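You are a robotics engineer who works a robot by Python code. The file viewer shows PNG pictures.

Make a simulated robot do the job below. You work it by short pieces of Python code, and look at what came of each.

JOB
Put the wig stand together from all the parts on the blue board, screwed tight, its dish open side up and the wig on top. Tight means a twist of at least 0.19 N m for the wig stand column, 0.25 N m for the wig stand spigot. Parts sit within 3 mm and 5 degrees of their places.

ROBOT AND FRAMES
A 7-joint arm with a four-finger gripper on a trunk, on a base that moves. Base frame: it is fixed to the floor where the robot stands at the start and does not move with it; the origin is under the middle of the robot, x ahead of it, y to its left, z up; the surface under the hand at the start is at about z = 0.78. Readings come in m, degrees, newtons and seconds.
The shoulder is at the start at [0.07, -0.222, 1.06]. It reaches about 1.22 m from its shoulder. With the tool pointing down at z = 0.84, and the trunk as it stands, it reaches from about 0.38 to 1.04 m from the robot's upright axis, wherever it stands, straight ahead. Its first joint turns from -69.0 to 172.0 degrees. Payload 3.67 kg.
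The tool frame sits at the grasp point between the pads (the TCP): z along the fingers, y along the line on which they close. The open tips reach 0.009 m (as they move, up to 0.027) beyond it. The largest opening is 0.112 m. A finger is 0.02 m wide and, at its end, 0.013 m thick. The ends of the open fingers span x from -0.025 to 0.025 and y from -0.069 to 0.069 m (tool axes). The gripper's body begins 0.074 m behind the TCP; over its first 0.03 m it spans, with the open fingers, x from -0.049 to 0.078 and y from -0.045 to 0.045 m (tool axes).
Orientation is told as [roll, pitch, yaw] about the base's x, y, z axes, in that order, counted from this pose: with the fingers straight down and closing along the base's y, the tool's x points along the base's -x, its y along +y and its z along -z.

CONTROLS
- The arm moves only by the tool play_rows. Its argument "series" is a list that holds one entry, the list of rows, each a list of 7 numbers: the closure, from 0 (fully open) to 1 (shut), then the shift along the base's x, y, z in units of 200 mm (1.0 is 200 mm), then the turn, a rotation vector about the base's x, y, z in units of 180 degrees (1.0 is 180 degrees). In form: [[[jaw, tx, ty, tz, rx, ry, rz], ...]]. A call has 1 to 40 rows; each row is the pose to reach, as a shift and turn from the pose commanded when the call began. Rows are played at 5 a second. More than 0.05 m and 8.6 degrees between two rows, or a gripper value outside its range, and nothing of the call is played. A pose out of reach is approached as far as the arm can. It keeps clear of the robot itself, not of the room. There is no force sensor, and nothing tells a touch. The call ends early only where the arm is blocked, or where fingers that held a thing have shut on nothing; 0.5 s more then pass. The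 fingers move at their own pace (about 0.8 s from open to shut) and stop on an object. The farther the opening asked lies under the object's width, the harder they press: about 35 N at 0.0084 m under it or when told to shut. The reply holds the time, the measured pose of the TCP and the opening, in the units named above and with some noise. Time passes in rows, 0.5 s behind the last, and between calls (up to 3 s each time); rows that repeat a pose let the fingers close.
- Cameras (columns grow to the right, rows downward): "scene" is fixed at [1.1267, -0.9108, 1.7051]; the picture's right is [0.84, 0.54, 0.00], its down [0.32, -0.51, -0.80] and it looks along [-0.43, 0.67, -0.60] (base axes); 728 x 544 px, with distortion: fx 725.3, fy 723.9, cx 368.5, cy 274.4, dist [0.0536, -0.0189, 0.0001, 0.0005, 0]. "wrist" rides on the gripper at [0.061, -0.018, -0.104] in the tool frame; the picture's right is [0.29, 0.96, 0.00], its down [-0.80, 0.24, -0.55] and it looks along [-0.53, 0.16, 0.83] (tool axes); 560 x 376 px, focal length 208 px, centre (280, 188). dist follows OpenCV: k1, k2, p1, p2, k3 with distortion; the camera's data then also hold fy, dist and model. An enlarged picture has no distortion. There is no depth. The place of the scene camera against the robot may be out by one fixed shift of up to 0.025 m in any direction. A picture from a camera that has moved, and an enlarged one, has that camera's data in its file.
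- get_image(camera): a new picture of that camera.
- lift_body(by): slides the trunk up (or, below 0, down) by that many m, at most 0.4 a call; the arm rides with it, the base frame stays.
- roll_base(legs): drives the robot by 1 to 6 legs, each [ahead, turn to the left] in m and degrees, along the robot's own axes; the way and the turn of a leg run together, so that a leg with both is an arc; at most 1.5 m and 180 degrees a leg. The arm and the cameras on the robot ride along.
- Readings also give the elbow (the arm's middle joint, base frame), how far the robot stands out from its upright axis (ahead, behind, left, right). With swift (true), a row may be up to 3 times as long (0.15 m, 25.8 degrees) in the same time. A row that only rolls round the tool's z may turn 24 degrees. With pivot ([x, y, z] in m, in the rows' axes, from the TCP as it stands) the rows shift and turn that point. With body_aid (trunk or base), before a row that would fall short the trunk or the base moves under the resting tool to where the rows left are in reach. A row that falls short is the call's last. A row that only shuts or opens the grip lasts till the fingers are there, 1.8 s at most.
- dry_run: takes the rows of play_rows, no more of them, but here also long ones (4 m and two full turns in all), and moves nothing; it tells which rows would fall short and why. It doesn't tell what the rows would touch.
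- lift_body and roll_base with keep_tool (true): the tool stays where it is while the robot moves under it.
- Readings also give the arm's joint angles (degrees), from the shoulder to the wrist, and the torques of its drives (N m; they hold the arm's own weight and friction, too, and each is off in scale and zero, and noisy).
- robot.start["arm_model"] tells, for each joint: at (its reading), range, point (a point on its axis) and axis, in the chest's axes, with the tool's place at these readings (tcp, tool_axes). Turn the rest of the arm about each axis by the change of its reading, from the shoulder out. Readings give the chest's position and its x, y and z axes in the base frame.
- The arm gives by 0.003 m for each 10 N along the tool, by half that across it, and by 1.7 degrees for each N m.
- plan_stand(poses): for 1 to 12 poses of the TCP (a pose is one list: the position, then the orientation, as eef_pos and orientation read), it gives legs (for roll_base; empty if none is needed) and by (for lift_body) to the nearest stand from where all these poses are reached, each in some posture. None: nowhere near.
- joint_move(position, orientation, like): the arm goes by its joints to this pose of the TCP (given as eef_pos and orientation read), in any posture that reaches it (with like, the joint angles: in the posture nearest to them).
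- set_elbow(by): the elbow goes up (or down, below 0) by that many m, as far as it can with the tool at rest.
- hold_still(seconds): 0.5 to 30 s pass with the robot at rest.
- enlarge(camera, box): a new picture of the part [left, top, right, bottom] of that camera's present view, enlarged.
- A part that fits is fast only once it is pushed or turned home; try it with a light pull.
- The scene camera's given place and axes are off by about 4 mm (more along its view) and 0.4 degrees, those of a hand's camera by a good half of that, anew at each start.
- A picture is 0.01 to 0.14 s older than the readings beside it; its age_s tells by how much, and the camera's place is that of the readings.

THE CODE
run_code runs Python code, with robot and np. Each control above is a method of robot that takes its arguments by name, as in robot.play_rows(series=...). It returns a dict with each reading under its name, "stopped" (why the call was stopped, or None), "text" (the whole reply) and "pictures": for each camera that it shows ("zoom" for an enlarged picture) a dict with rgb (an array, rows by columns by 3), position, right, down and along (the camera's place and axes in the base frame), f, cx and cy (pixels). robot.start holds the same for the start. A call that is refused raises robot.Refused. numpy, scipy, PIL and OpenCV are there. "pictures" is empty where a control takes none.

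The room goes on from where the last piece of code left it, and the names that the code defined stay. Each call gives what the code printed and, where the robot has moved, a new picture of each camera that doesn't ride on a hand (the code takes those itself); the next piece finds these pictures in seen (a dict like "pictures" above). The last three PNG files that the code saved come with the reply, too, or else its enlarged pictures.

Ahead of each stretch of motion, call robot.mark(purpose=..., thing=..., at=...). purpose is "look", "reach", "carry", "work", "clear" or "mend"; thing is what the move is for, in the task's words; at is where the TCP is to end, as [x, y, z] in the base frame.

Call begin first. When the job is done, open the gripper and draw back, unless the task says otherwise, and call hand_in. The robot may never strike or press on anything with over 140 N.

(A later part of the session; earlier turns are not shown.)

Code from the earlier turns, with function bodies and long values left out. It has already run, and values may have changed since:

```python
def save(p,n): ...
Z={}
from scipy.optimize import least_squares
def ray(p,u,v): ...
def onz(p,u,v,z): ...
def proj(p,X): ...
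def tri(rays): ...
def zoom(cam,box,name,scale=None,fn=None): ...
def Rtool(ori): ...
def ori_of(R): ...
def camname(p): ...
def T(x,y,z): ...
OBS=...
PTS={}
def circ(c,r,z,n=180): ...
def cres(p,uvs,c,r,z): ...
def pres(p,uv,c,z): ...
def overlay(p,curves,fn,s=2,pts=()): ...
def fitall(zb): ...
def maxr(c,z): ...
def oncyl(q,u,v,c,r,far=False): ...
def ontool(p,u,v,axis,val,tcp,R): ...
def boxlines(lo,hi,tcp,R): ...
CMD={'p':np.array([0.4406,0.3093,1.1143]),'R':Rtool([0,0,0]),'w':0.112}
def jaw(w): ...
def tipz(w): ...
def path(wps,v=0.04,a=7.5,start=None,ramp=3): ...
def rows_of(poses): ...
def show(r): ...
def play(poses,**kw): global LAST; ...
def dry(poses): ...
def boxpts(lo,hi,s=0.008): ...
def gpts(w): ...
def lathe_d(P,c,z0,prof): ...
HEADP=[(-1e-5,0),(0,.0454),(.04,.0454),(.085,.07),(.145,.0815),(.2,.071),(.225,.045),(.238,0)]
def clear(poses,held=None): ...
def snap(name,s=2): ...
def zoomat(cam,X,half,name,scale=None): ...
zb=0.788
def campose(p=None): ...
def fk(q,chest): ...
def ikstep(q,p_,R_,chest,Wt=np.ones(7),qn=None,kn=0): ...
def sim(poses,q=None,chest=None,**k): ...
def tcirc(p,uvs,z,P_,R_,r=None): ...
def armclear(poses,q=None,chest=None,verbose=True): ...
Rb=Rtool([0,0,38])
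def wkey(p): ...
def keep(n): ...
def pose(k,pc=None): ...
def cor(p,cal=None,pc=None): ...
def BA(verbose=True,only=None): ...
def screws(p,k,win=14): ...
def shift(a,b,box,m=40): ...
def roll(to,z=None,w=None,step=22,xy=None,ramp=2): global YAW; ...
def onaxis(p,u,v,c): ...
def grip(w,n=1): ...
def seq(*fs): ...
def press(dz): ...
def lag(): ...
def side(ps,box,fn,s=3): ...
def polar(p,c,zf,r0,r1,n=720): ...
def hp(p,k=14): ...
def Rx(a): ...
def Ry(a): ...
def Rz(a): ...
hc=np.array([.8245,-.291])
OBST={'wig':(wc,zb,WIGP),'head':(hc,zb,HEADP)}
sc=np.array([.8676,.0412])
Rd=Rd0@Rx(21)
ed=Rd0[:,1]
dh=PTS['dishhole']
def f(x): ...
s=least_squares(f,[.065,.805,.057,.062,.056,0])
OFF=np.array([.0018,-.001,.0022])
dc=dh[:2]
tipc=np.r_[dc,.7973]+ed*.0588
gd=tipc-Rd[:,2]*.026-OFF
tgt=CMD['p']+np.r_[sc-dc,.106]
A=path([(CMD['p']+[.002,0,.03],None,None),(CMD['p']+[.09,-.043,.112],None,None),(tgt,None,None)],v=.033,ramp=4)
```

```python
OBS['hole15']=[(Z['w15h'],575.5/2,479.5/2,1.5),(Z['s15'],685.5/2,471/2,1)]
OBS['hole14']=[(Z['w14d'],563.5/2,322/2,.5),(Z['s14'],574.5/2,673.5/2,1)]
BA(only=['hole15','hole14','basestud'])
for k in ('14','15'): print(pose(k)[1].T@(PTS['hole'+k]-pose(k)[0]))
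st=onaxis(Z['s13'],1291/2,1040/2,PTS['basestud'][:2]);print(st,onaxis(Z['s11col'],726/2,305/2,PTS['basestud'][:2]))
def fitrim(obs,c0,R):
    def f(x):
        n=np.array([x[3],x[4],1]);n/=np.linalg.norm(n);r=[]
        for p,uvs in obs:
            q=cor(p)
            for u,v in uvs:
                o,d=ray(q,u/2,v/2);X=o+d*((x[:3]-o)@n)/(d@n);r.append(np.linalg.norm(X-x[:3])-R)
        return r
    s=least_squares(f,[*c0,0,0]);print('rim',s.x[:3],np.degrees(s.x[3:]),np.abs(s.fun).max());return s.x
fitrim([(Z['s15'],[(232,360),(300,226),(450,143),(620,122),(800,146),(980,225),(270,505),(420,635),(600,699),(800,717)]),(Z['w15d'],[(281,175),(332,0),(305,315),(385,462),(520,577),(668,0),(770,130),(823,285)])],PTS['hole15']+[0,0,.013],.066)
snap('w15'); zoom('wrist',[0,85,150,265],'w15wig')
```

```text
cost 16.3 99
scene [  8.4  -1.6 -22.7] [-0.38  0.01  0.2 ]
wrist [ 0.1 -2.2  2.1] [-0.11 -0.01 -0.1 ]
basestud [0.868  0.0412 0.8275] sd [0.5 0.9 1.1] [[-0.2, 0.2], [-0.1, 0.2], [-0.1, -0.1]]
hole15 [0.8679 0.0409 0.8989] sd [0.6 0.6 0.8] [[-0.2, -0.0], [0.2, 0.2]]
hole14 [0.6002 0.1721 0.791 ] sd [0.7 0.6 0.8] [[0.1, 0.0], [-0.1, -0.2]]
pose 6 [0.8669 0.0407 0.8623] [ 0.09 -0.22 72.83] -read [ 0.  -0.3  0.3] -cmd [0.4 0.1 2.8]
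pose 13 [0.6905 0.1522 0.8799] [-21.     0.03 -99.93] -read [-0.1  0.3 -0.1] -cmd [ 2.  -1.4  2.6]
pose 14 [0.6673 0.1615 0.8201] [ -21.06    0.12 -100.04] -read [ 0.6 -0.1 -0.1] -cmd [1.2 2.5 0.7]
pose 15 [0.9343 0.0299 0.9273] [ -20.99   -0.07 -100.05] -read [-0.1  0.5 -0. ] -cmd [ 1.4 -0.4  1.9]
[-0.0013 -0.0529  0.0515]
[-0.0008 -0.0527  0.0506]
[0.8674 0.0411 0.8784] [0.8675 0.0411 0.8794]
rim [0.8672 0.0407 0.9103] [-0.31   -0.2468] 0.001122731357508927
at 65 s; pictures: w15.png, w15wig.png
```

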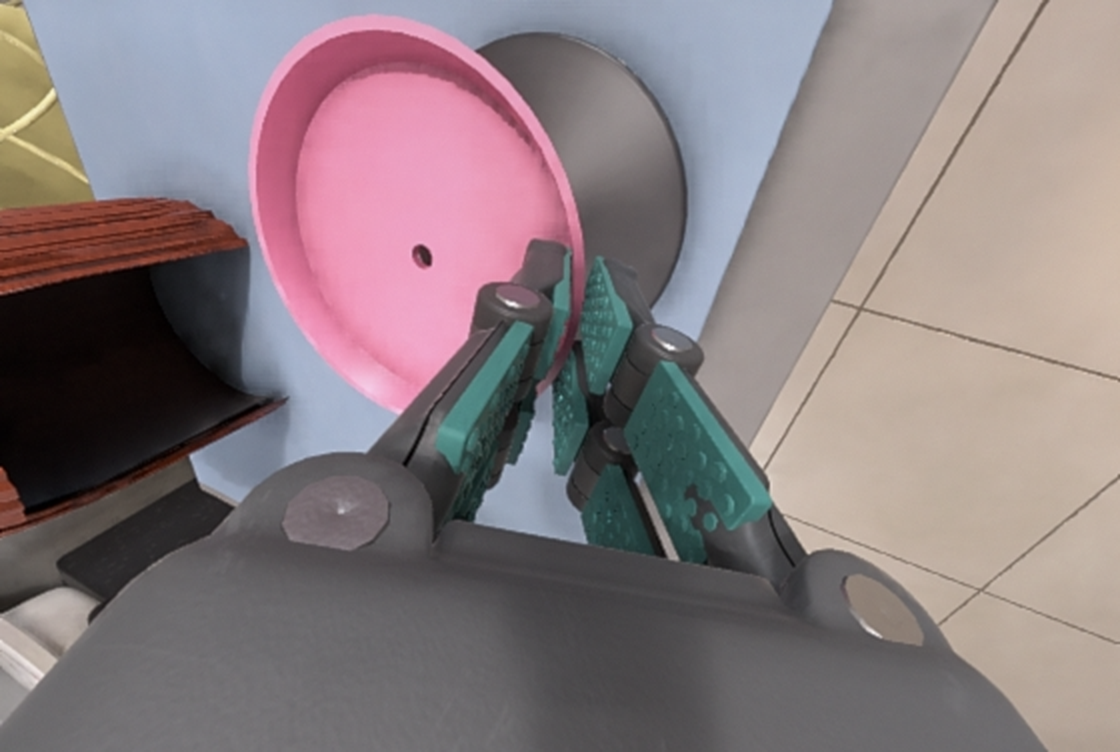

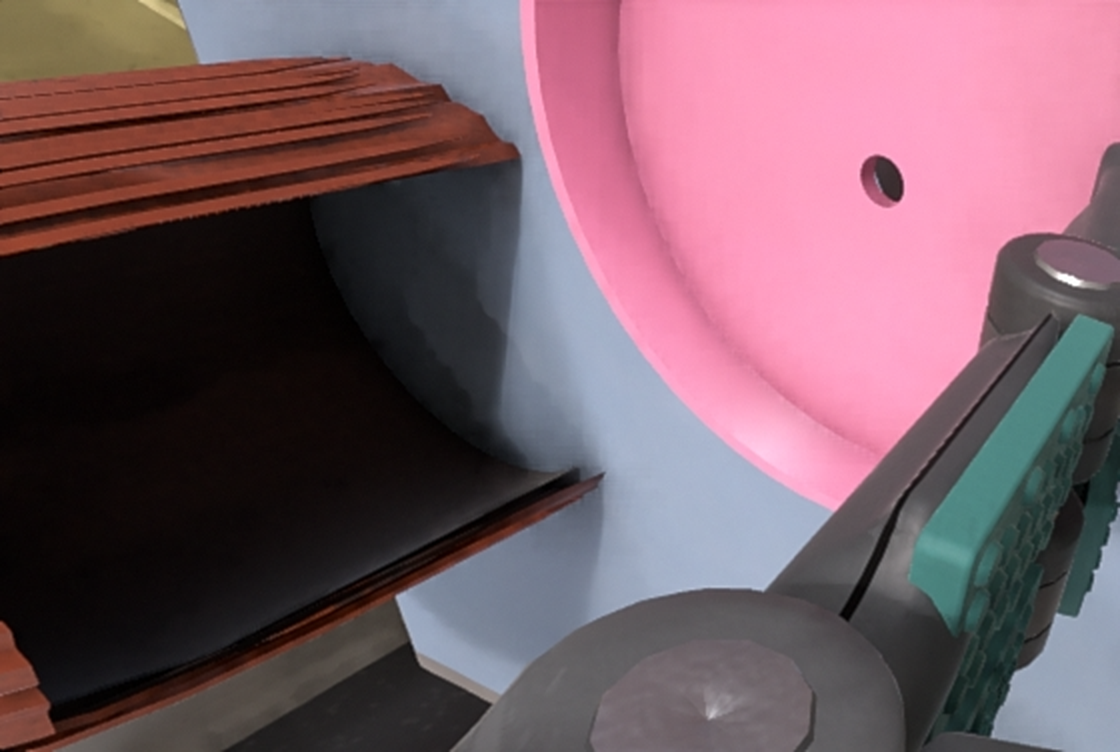

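```python
r=play(path([(CMD['p']+[-.0003,0,-.0145],None,None)],v=.012)); keep('16')
zoom('wrist',[180,103,240,143],'w16h'); zoom('scene',[495,290,565,345],'s16',2)
```

```text
stopped None | t 65.9 pos [0.9339, 0.0315, 0.9133] ori [-21.0, -0.1, -100.0] open 0.0085
  q [82.3, 1.2, 87.0, 32.0, 102.3, 97.7, -49.0] tau [57.85, -4.5, 9.81, 6.19, 0.82, 0.54, 0.57] elbow [0.5861, -0.1969, 1.1897] chest [0.001, -0.0, 1.2607]
  cmd [0.9326 0.0304 0.9109] [ -21.    0. -100.] 0.0 err mm [1.3 1.1 2.4]
campose [0.9336 0.0322 0.9118] [ -20.98    0.07 -100.03] minus cmd [1.1 1.8 0.9]
at 66 s; pictures: scene, w16h.png, s16.png
```

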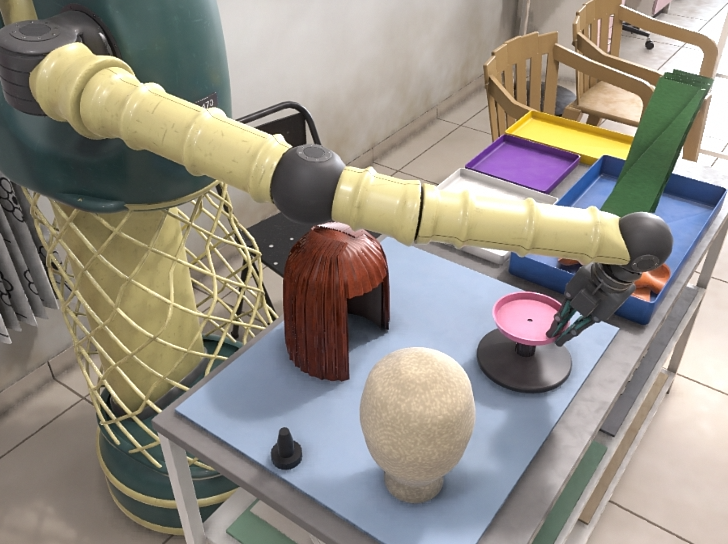

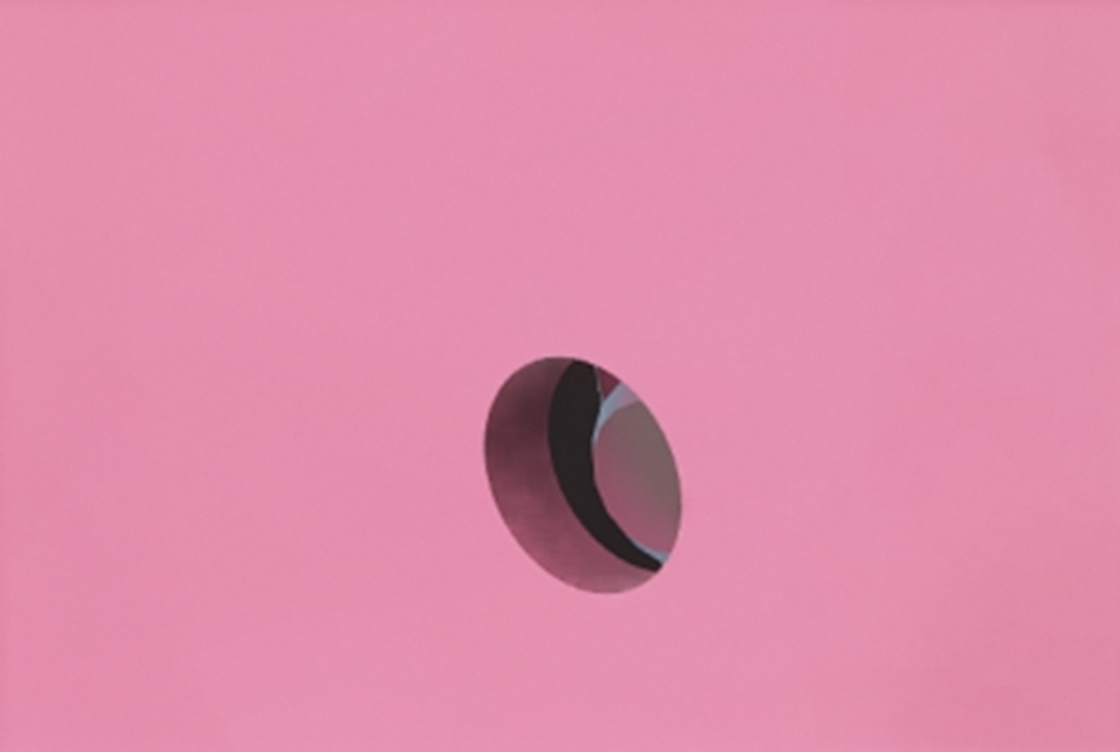

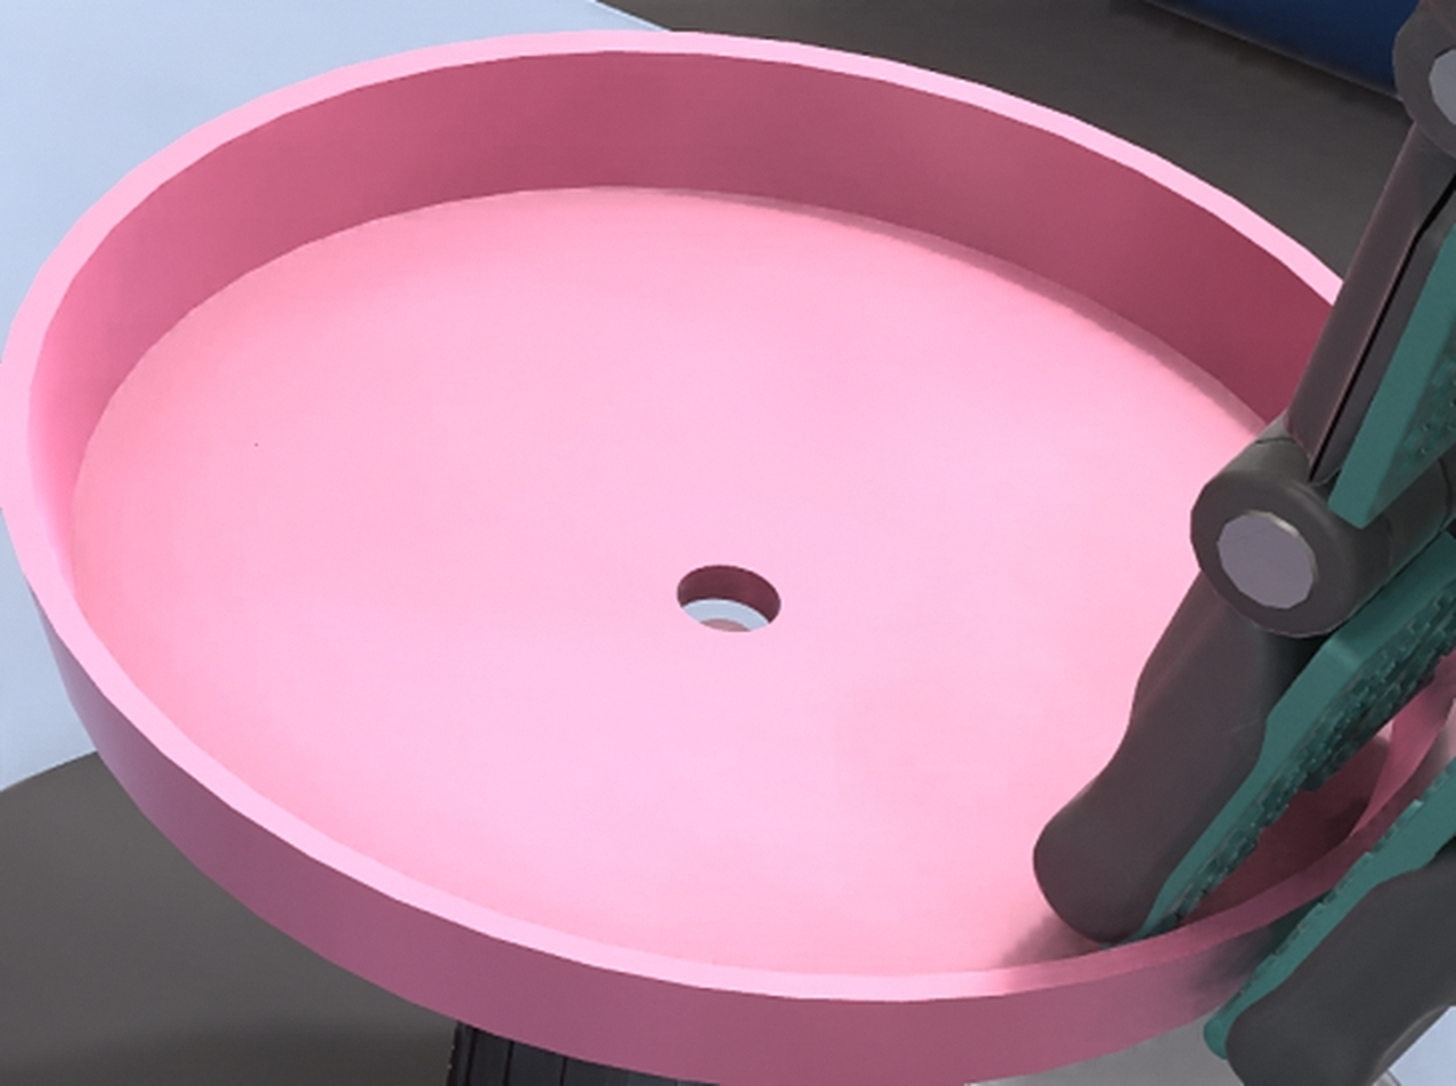

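```python
Hh,e=tri([ray(cor(Z['w16h']),583.5/2,475.5/2),ray(cor(Z['s16']),729/2,598/2)]);print(Hh,e)
for z in (.877,.878,.879):
    s=least_squares(lambda c:cres(Z['w16h'],np.array([(594,455),(603,420),(632,402),(605,505),(635,543),(665,553)])/2,c,.003,z),sc)
    print(z,s.x,np.abs(s.fun).max(),onz(cor(Z['s11col']),726/2,305/2,z),(s.x-Hh[:2])*1e3)
```

```text
[0.8669 0.0429 0.8827] [np.float64(6.201347568229899e-05), np.float64(6.20134756823702e-05)]
0.877 [0.866  0.0416] 8.710879507402682e-05 [0.8668 0.0438 0.877 ] [-0.8423 -1.3702]
0.878 [0.8668 0.0419] 8.068269344427368e-05 [0.8671 0.0426 0.878 ] [-0.0984 -1.0196]
0.879 [0.8675 0.0423] 7.454539574080739e-05 [0.8674 0.0415 0.879 ] [ 0.6456 -0.669 ]
at 66 s; pictures: none, as the robot has not moved
```

```python
p0=CMD['p']+[.0002,-.001,0]
r=play([(p0-[0,0,d],Rd,0) for d in (.0005,.003,.007,.012,.016,.0186)]); keep('17')
zoom('wrist',[60,30,360,260],'w17d'); zoom('scene',[475,280,595,370],'s17',2)
```

```text
stopped None | t 67.5 pos [0.9339, 0.0296, 0.8939] ori [-21.2, 0.0, -100.0] open 0.0085
  q [81.3, 0.6, 86.7, 30.5, 102.0, 96.9, -50.0] tau [54.46, -5.07, 9.46, 5.03, 0.97, 0.77, 0.33] elbow [0.5842, -0.1909, 1.1795] chest [0.0009, -0.0, 1.2607]
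  cmd [0.9328 0.0294 0.8923] [ -21.    0. -100.] 0 err mm [1.1 0.2 1.6]
campose [0.9349 0.031  0.894 ] [ -21.08    0.03 -100.02] minus cmd [2.1 1.7 1.8]
at 67 s; pictures: scene, w17d.png, s17.png
```

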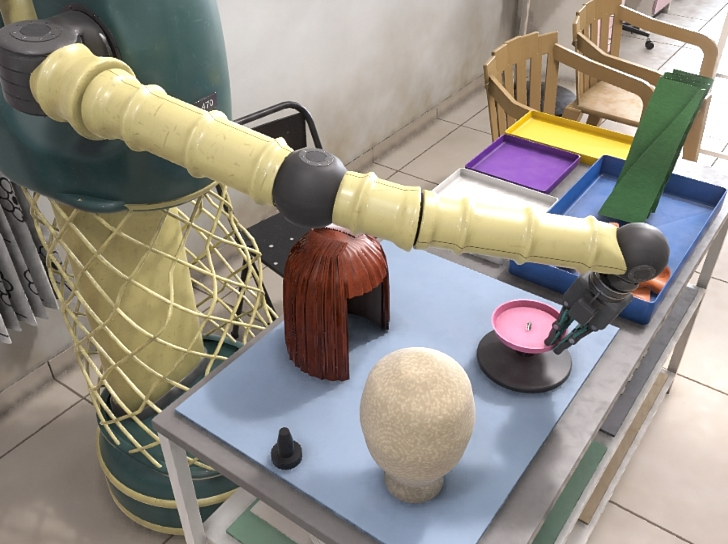

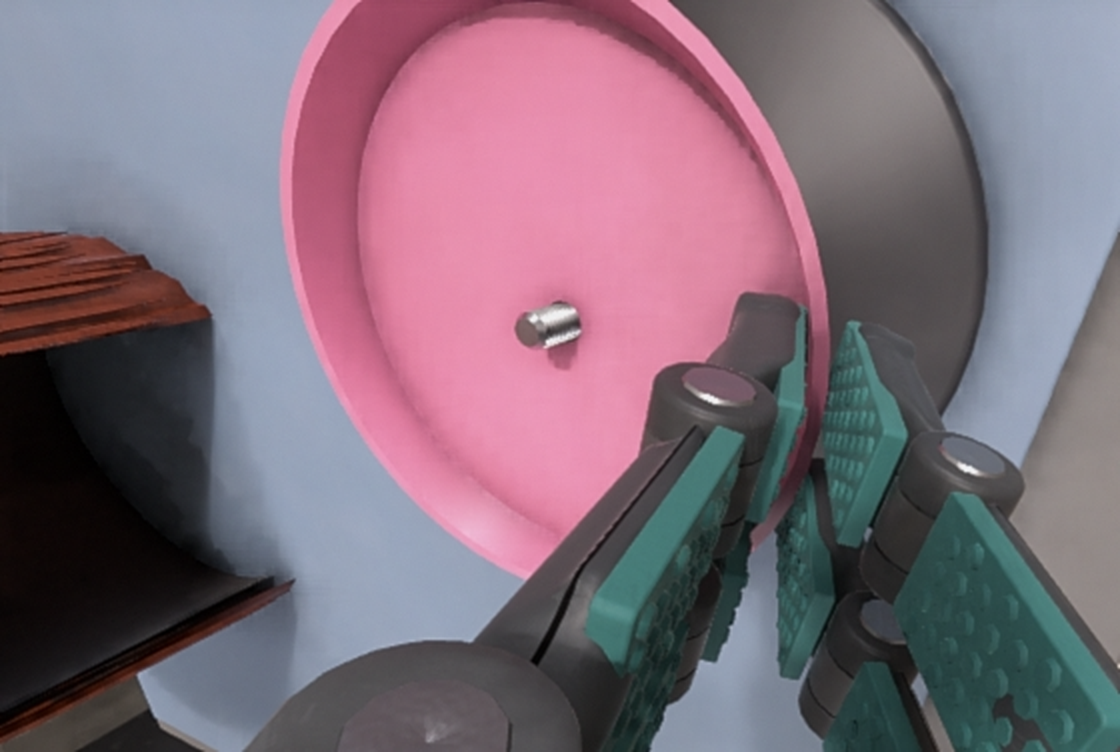

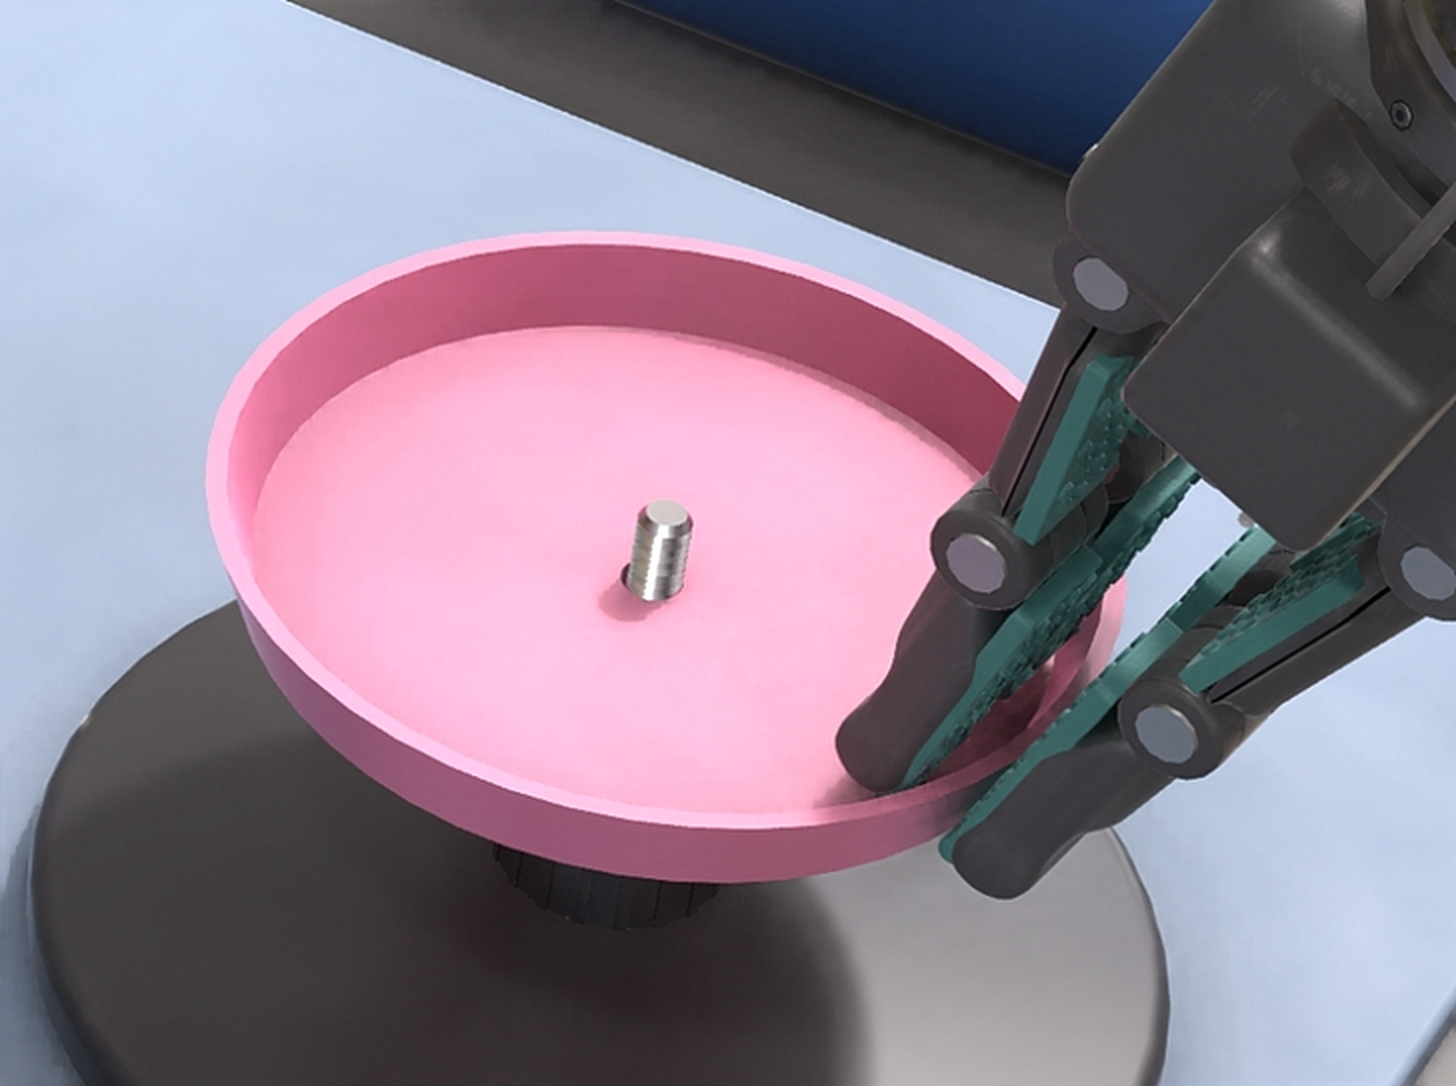

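```python
STAND1=[(0,.083),(.015,.082),(.026,.018),(.072,.018),(.0721,.06),(.089,.066),(.0891,0)]
OBST['stand']=(sc,zb,STAND1)
gc=np.array([.6358,-.3635]); Rg=Rtool([0,0,-65])
A0=seq(lambda:grip(.024))
A=seq(lambda:grip(.024),lambda:path([(CMD['p']-Rd[:,2]*.04,None,.026),((.85,-.04,1.0),Rtool([0,0,-92])@Rx(12),.04),((.685,-.2,1.025),Rtool([0,0,-75]),.06),((.64,-.335,.98),Rg,.068),((*gc,.905),Rg,.068)],v=.045))
clear(A[3:]);armclear(A)
```

```text
15 rows; clearance {'wig': (np.float64(33.1), 7), 'head': (np.float64(44.1), 9), 'stand': (np.float64(54.6), 0), 'board': (np.float64(93.3), 14)}
 arm {'wig': (84, 0), 'head': (140, 0), 'stand': (187, 0), 'table': (266, 0)} q [ 85.  68.  79. 115.  82.  77. -67.] margin [ 78.  22.  60.  25.  61.  16. 105.] elbow [ 0.3  -0.69  1.24]
at 67 s; pictures: none, as the robot has not moved
```

```python
robot.mark(purpose='clear',thing='wig stand dish',at=(CMD['p']-Rd[:,2]*.04).tolist())
play(A[:1])
robot.mark(purpose='reach',thing='wig stand spigot',at=[*gc,.817])
r=play(A[1:]); keep('18'); YAW=-65
snap('w18'); zoomat('wrist',[*gc,zb+.03],60,'w18g'); zoomat('scene',CMD['p']+[0,0,.0],110,'s18',2)
```

```text
stopped None | t 68.1 pos [0.9343, 0.0293, 0.8934] ori [-21.2, 0.0, -100.0] open 0.0235
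  q [81.2, 0.5, 86.7, 30.2, 102.0, 96.9, -50.1] tau [55.7, -3.85, 7.37, 6.62, 0.84, 0.67, 0.26] elbow [0.5842, -0.1909, 1.1795] chest [0.0009, -0.0, 1.2606]
  cmd [0.9328 0.0294 0.8923] [ -21.    0. -100.] 0.024 err mm [ 1.5 -0.1  1.1]
stopped None | t 72.1 pos [0.6379, -0.3651, 0.9073] ori [0.1, 0.1, -64.8] open 0.0684
  q [82.9, 67.9, 83.1, 115.2, 81.6, 78.9, -66.8] tau [29.5, 1.83, 16.12, 8.24, 0.33, 0.08, 0.49] elbow [0.2984, -0.6897, 1.227] chest [0.0006, -0.0012, 1.2595]
  cmd [ 0.6358 -0.3635  0.905 ] [  0.   0. -65.] 0.068 err mm [ 2.1 -1.6  2.3]
campose [ 0.637  -0.3631  0.9084] [ -0.06  -0.02 -64.84] minus cmd [1.2 0.4 3.4]
at 72 s; pictures: scene, w18.png, w18g.png, s18.png
```

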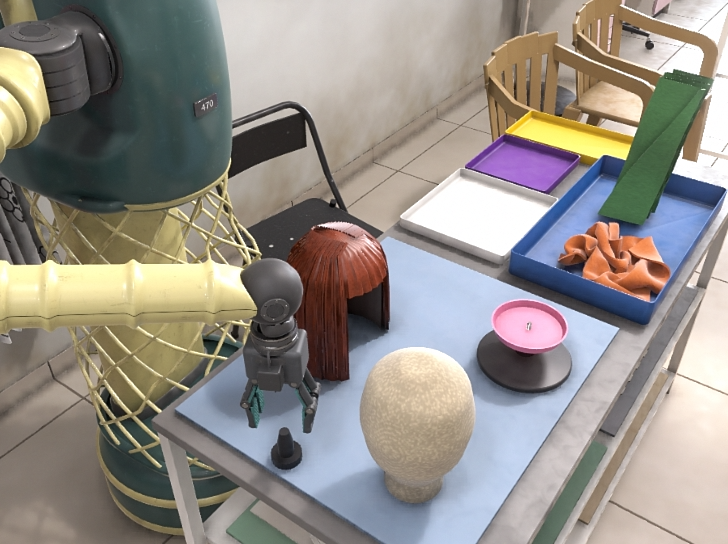

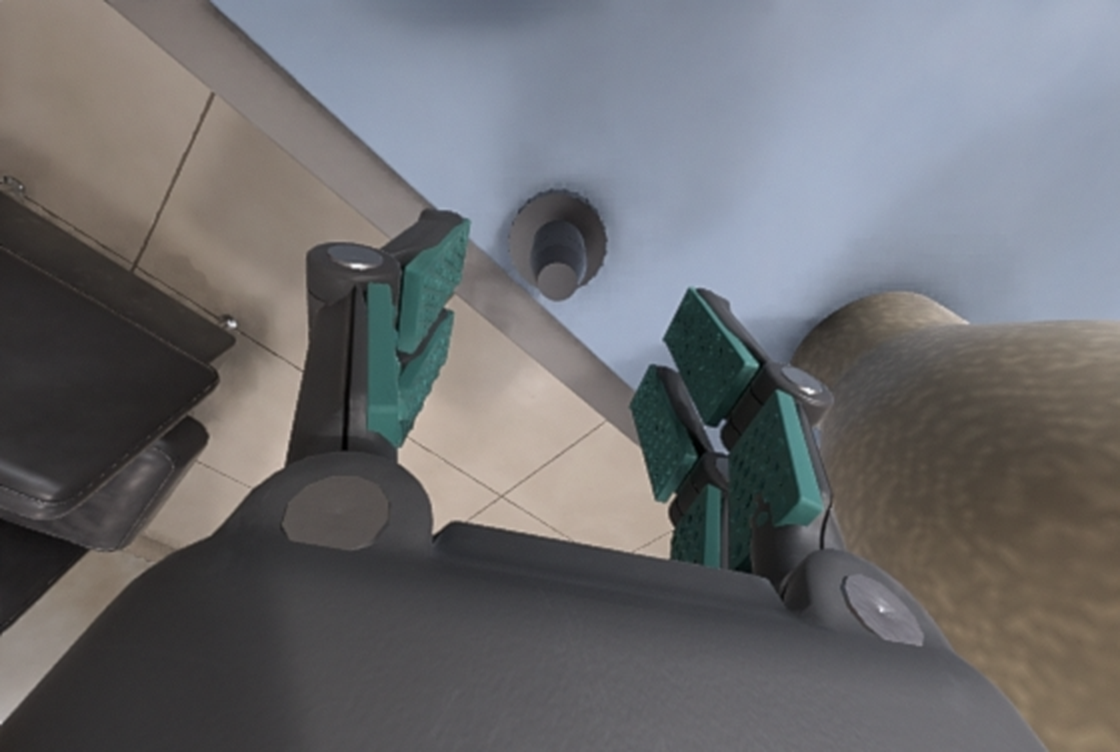

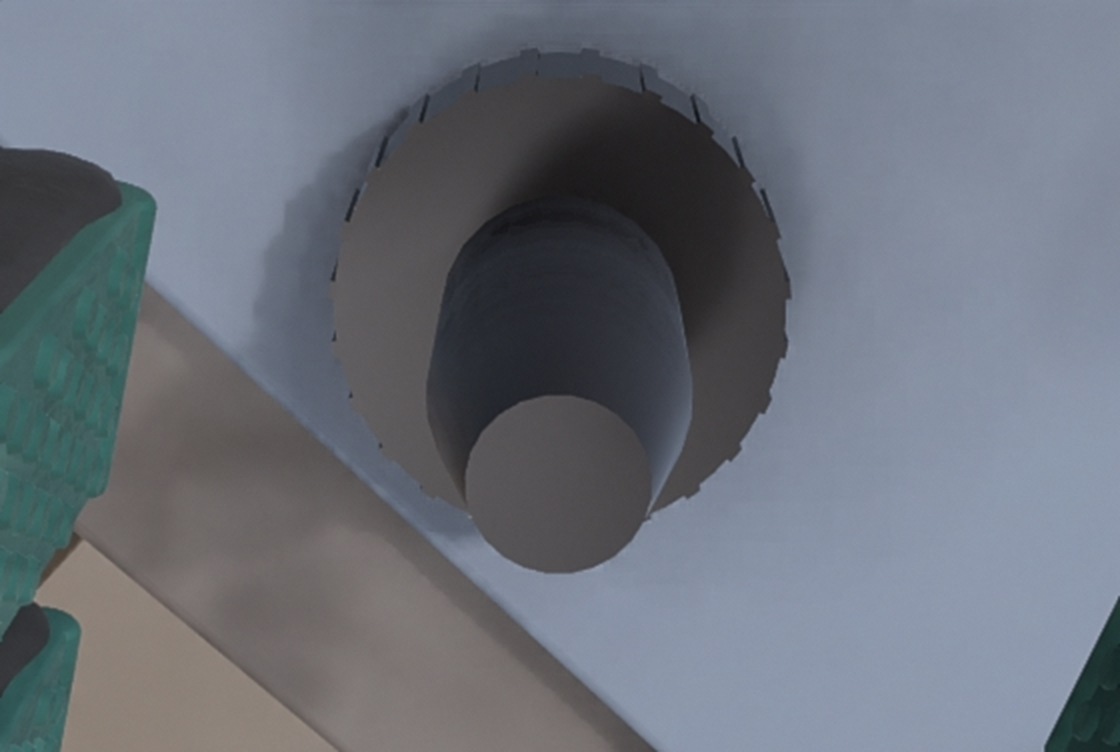

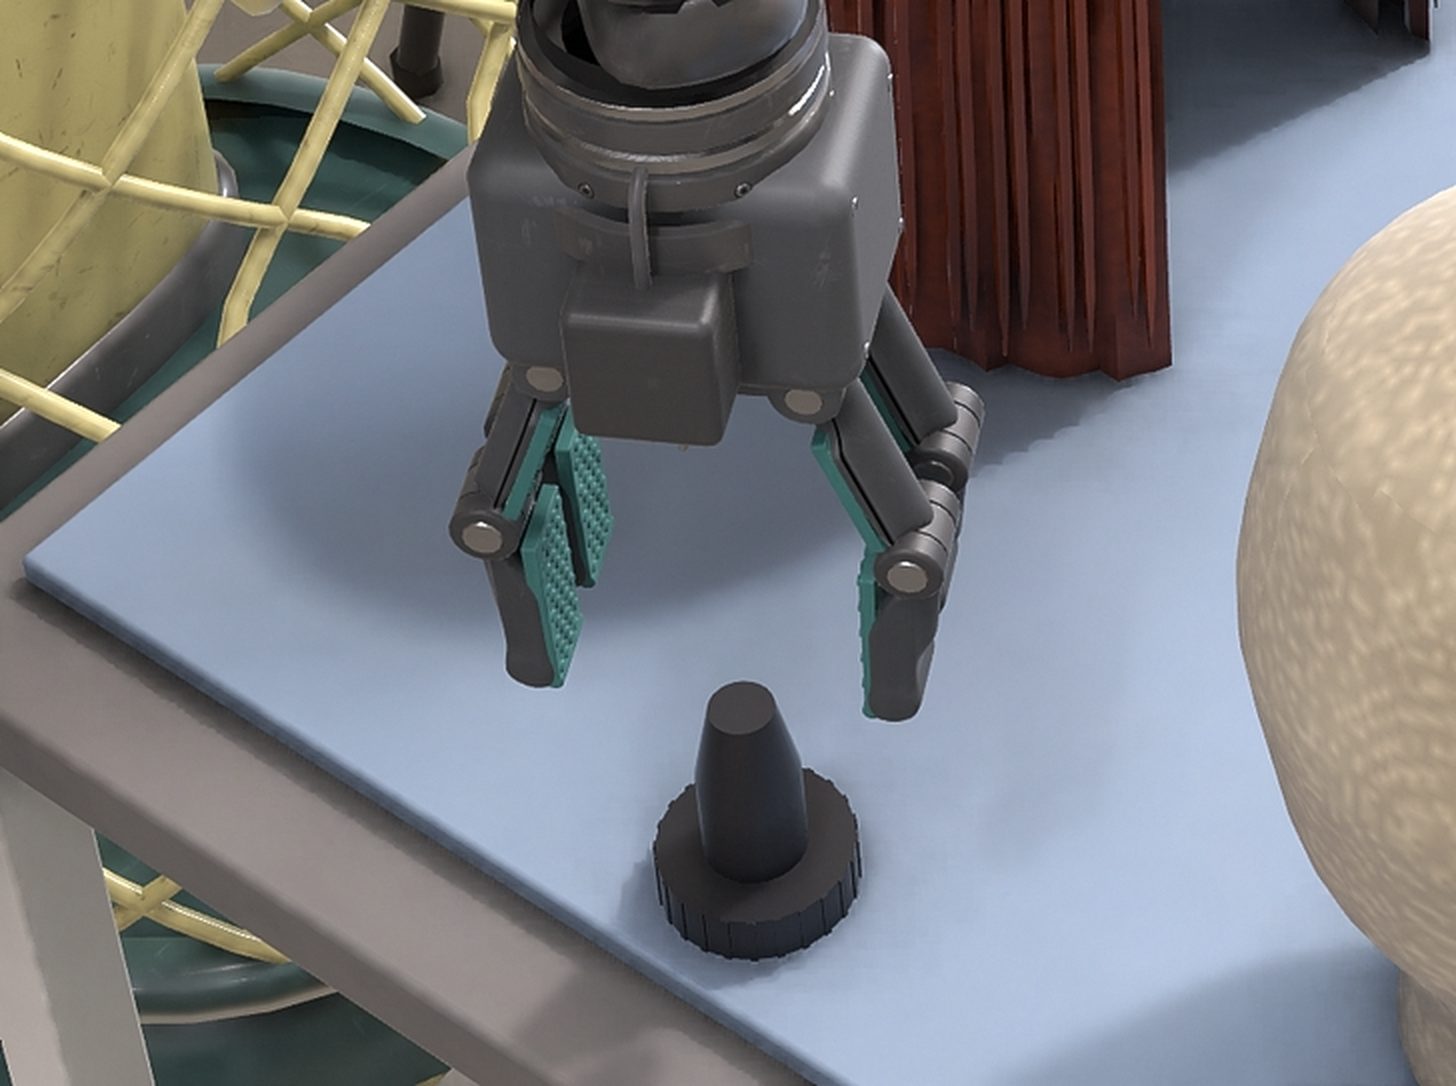

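```python
OBS['spigtop']=[(Z['spig'],357,127,1),(Z['w18g'],559/2,484/2,1),(Z['s18'],741/2,708/2,1)]
BA(only=['spigtop','basestud'])
gc=PTS['spigtop'][:2]
s=least_squares(lambda x:cres(Z['spig'],[(360,423),(300,406),(268,371),(420,416),(470,382)],gc,x[0],x[1])+cres(Z['spig'],[(255,297),(494,275),(360,380),(300,361),(420,370),(470,335),(283,228),(455,208)],gc,x[0],x[2]),[.024,.788,.8]);print(s.x)
P_,R_=pose('18')
for uv in [(558,687),(866,717)]: print(ontool(Z['s18'],uv[0]/2,uv[1]/2,0,-.025,P_,R_))
print(tipz(.0684),tipz(.046))
p=zoom('wrist',[370,120,560,280],'w18h')
overlay(p,[circ(hc,r,zb+h_) for h_,r in HEADP[1:]],'w18h.png')
```

```text
cost 19.6 111
scene [  8.   -1.8 -23.1] [-0.39  0.03  0.2 ]
wrist [ 0.1 -2.2  2.1] [-0.1  -0.01 -0.1 ]
basestud [0.8679 0.0412 0.8273] sd [0.5 0.9 1.1] [[-0.2, 0.2], [-0.1, 0.2], [-0.2, -0.1]]
spigtop [ 0.6357 -0.3638  0.8498] sd [0.5 0.5 0.9] [[-0.2, 0.2], [0.1, -0.0], [0.1, -0.3]]
pose 15 [0.9343 0.0299 0.9272] [ -20.99   -0.07 -100.05] -read [-0.1  0.5 -0.1] -cmd [ 1.4 -0.4  1.9]
pose 16 [0.9338 0.0317 0.9129] [ -20.98    0.07 -100.03] -read [-0.1  0.2 -0.4] -cmd [1.3 1.3 2. ]
pose 17 [0.9342 0.03   0.8939] [ -21.08    0.03 -100.02] -read [0.3 0.4 0. ] -cmd [1.4 0.6 1.7]
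pose 18 [ 0.6379 -0.3644  0.9076] [ -0.05  -0.02 -64.84] -read [-0.   0.7  0.3] -cmd [ 2.1 -0.9  2.6]
[0.0242 0.7882 0.8023]
[-0.025  -0.0356  0.0248]
[-0.025   0.0351  0.025 ]
0.02365476054868111 0.02639090833947008
at 72 s; pictures: w18h.png
```

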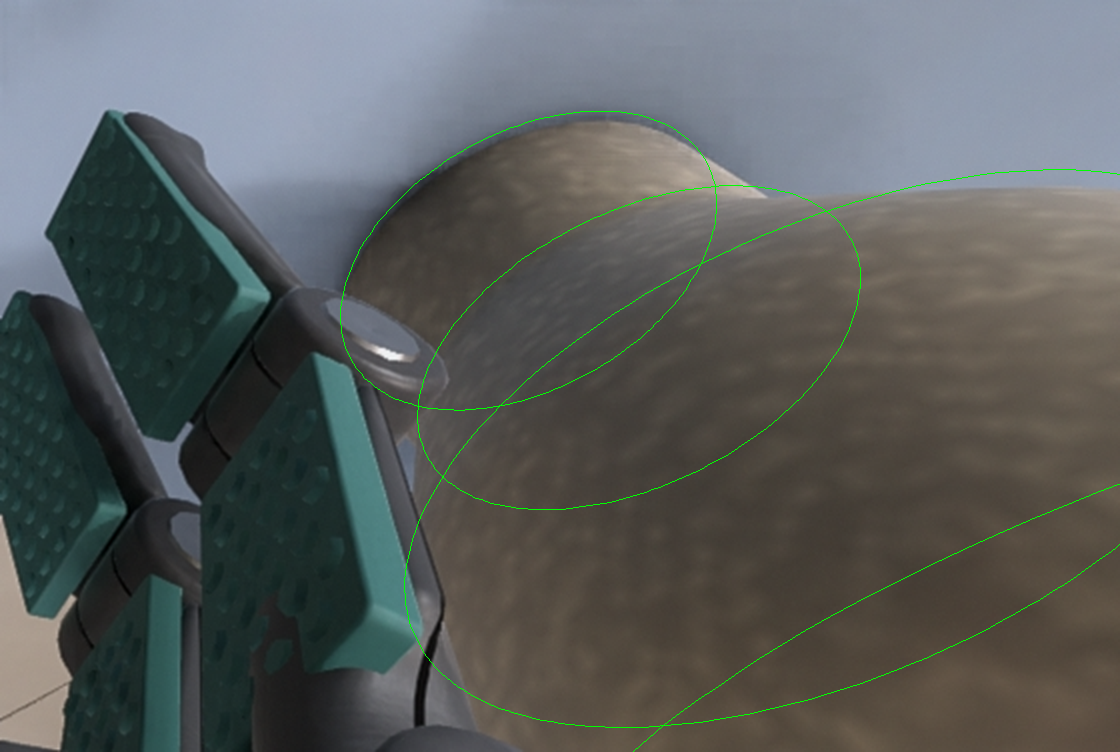

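```python
A=seq(lambda:path([((.634,-.3634,.8163),None,.06)],v=.028),lambda:grip(.06),lambda:grip(0,2))
r=play(A); keep('19')
snap('w19'); zoom('wrist',[215,110,345,235],'w19g'); zoom('wrist',[370,130,560,330],'w19h'); zoomat('scene',CMD['p']+[0,0,.0],60,'s19',2)
```

```text
stopped None | t 74.7 pos [0.6353, -0.3641, 0.817] ori [-0.1, 0.2, -64.8] open 0.0461
  q [76.9, 65.7, 80.0, 111.6, 76.5, 71.9, -66.5] tau [27.95, 1.97, 17.74, 8.98, 0.51, 0.25, 0.68] elbow [0.3082, -0.6807, 1.2002] chest [0.0003, -0.0014, 1.2598]
  cmd [ 0.634  -0.3634  0.8163] [  0.   0. -65.] 0 err mm [ 1.3 -0.7  0.7]
campose [ 0.6348 -0.3643  0.8197] [ -0.12   0.08 -64.97] minus cmd [ 0.8 -0.9  3.4]
at 75 s; pictures: scene, w19g.png, w19h.png, s19.png
```

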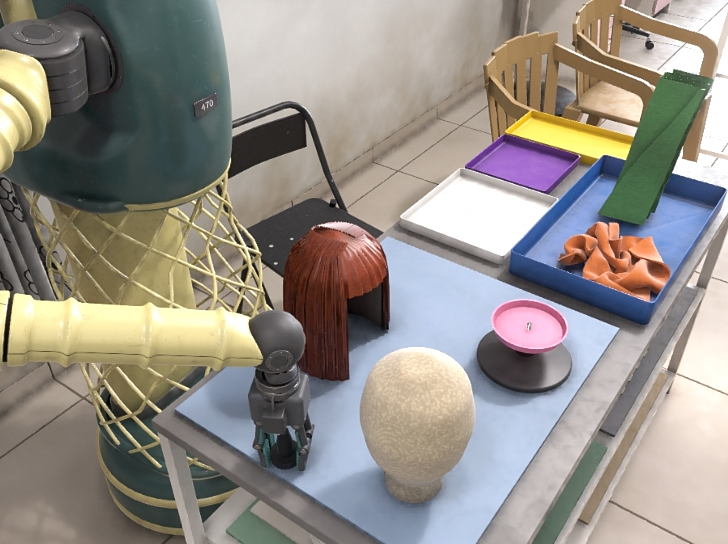

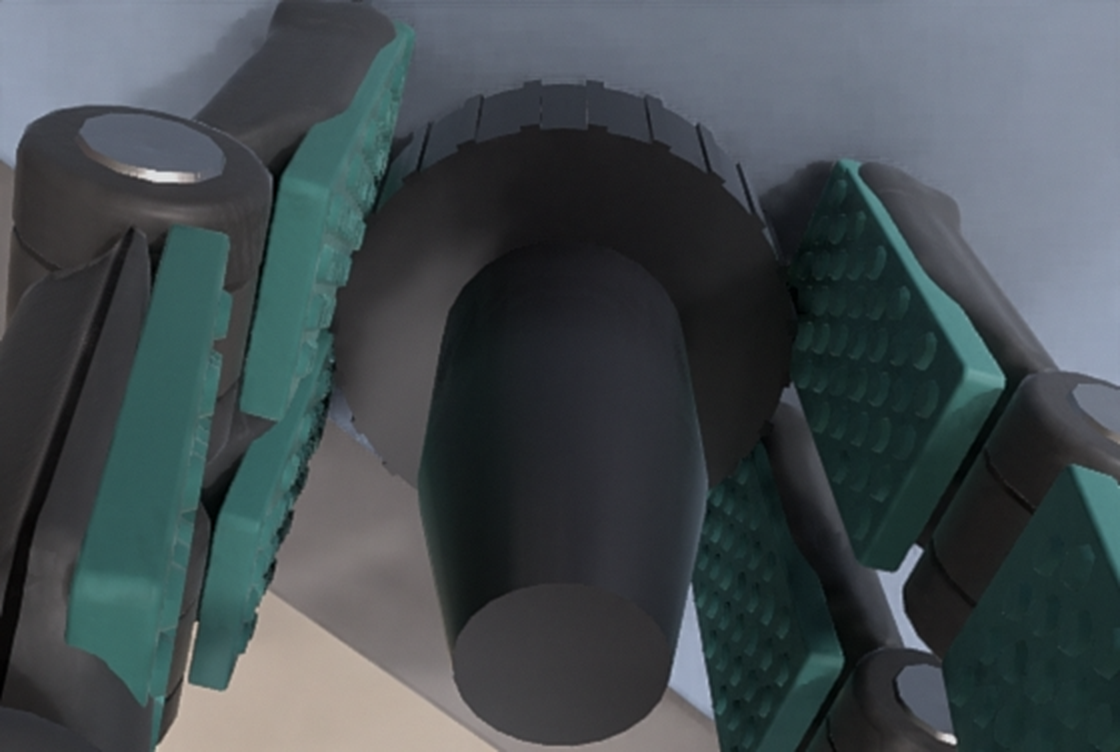

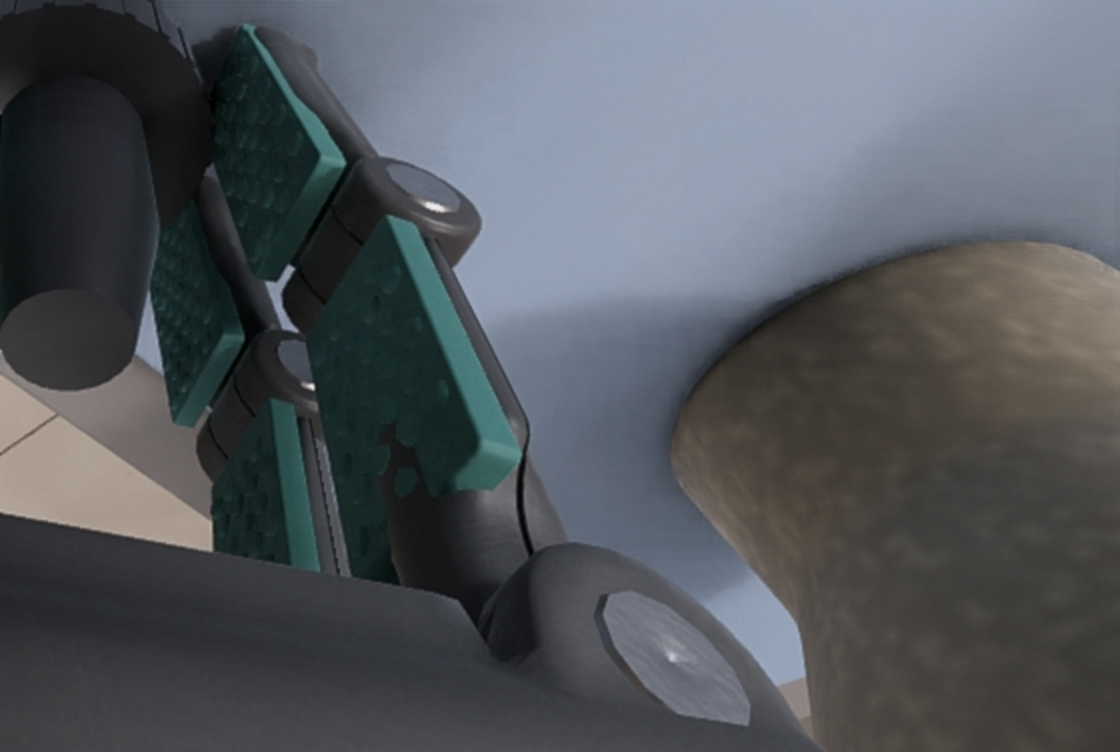

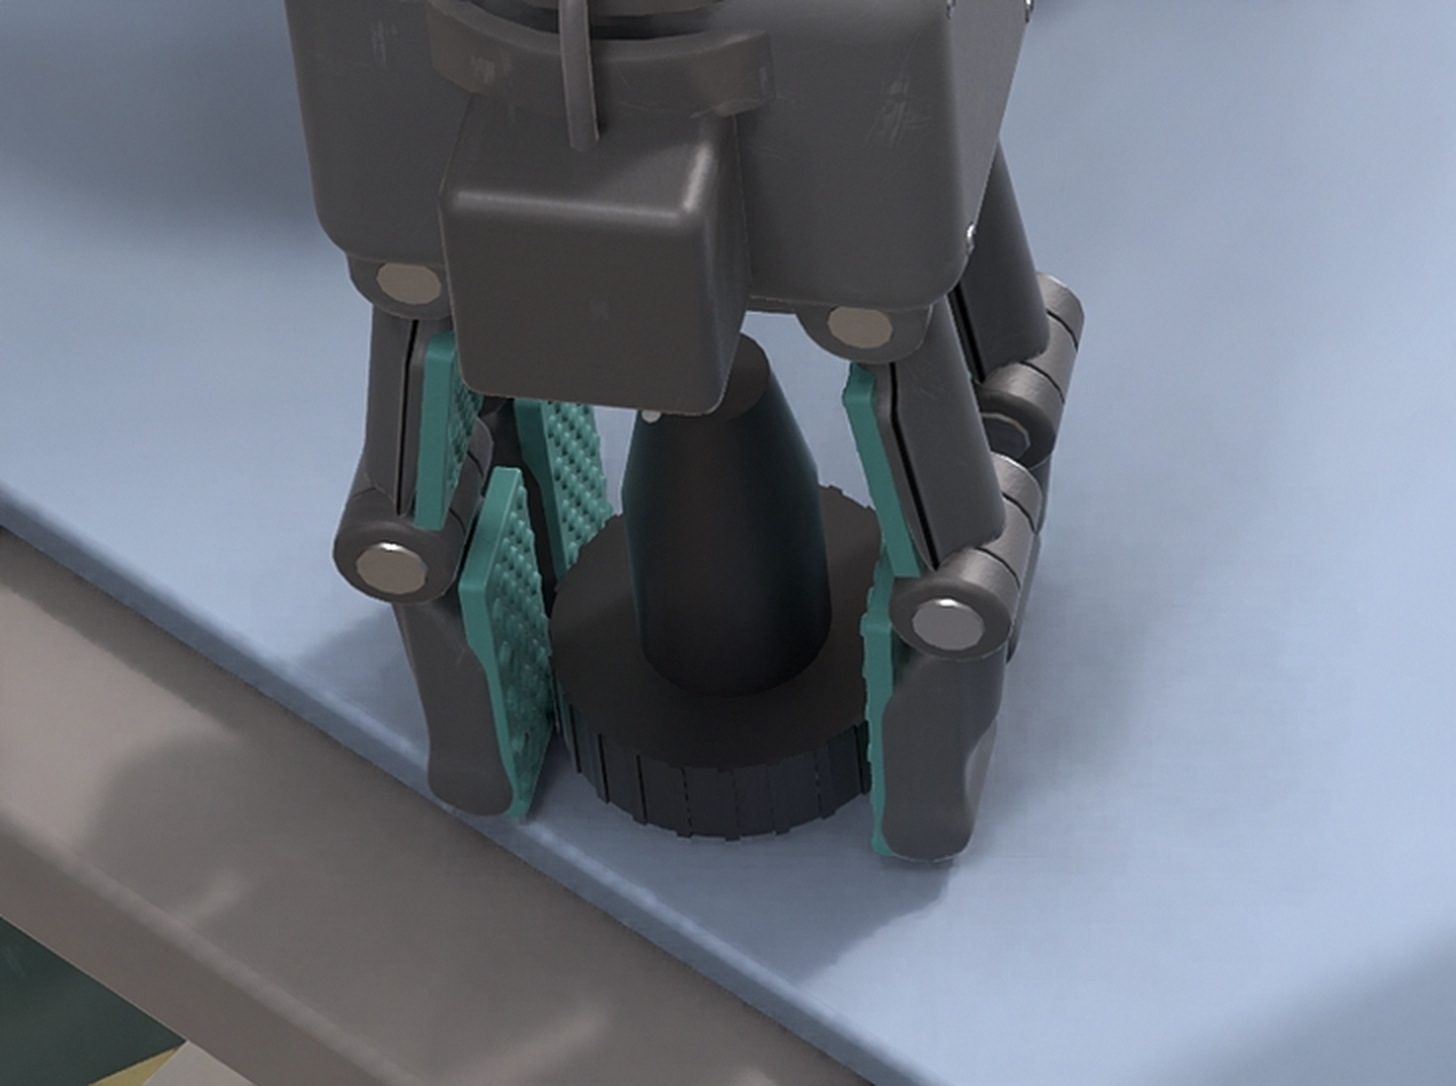

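```python
robot.mark(purpose='carry',thing='wig stand spigot',at=[.8665,.0406,.90])
g0=CMD['p'].copy(); bc=np.array([.8662,.0408])
A=path([(g0+[0,0,.04],None,None),((.645,-.325,.975),Rtool([0,0,-42]),None),((.695,-.19,1.03),Rtool([0,0,-12]),None),((.82,-.01,1.01),Rtool([0,0,26]),None),((*bc,.938),Rb,None)],v=.042,a=8,ramp=4)
clear(A);armclear(A)
r=play(A); keep('20'); YAW=38
snap('w20'); zoom('wrist',[215,110,345,235],'w20g'); zoom('scene',[485,280,575,360],'s20',2)
```

```text
19 rows; clearance {'wig': (np.float64(54.7), 9), 'head': (np.float64(61.7), 7), 'stand': (np.float64(35.5), 18), 'board': (np.float64(13.2), 0)}
 arm {'wig': (148, 18), 'head': (101, 0), 'stand': (237, 18), 'table': (215, 0)} q [  86.   17.   84.   74.   89.   82. -161.] margin [78. 40. 60. 27. 73. 27. 11.] elbow [ 0.58 -0.34  1.22]
stopped None | t 79.3 pos [0.8672, 0.0396, 0.9391] ori [0.0, -0.1, 38.0] open 0.0461
  q [85.9, 17.0, 85.1, 73.6, 87.9, 83.0, -161.1] tau [51.06, -2.03, 17.38, 4.61, 0.55, 0.18, 0.48] elbow [0.5771, -0.3427, 1.2197] chest [0.0004, -0.0007, 1.2593]
  cmd [0.8662 0.0408 0.938 ] [ 0.  0. 38.] 0.0 err mm [ 1.  -1.2  1.1]
campose [0.8684 0.0391 0.9388] [-0.09 -0.02 38.25] minus cmd [ 2.2 -1.7  0.8]
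at 79 s; pictures: scene, w20.png, w20g.png, s20.png
```

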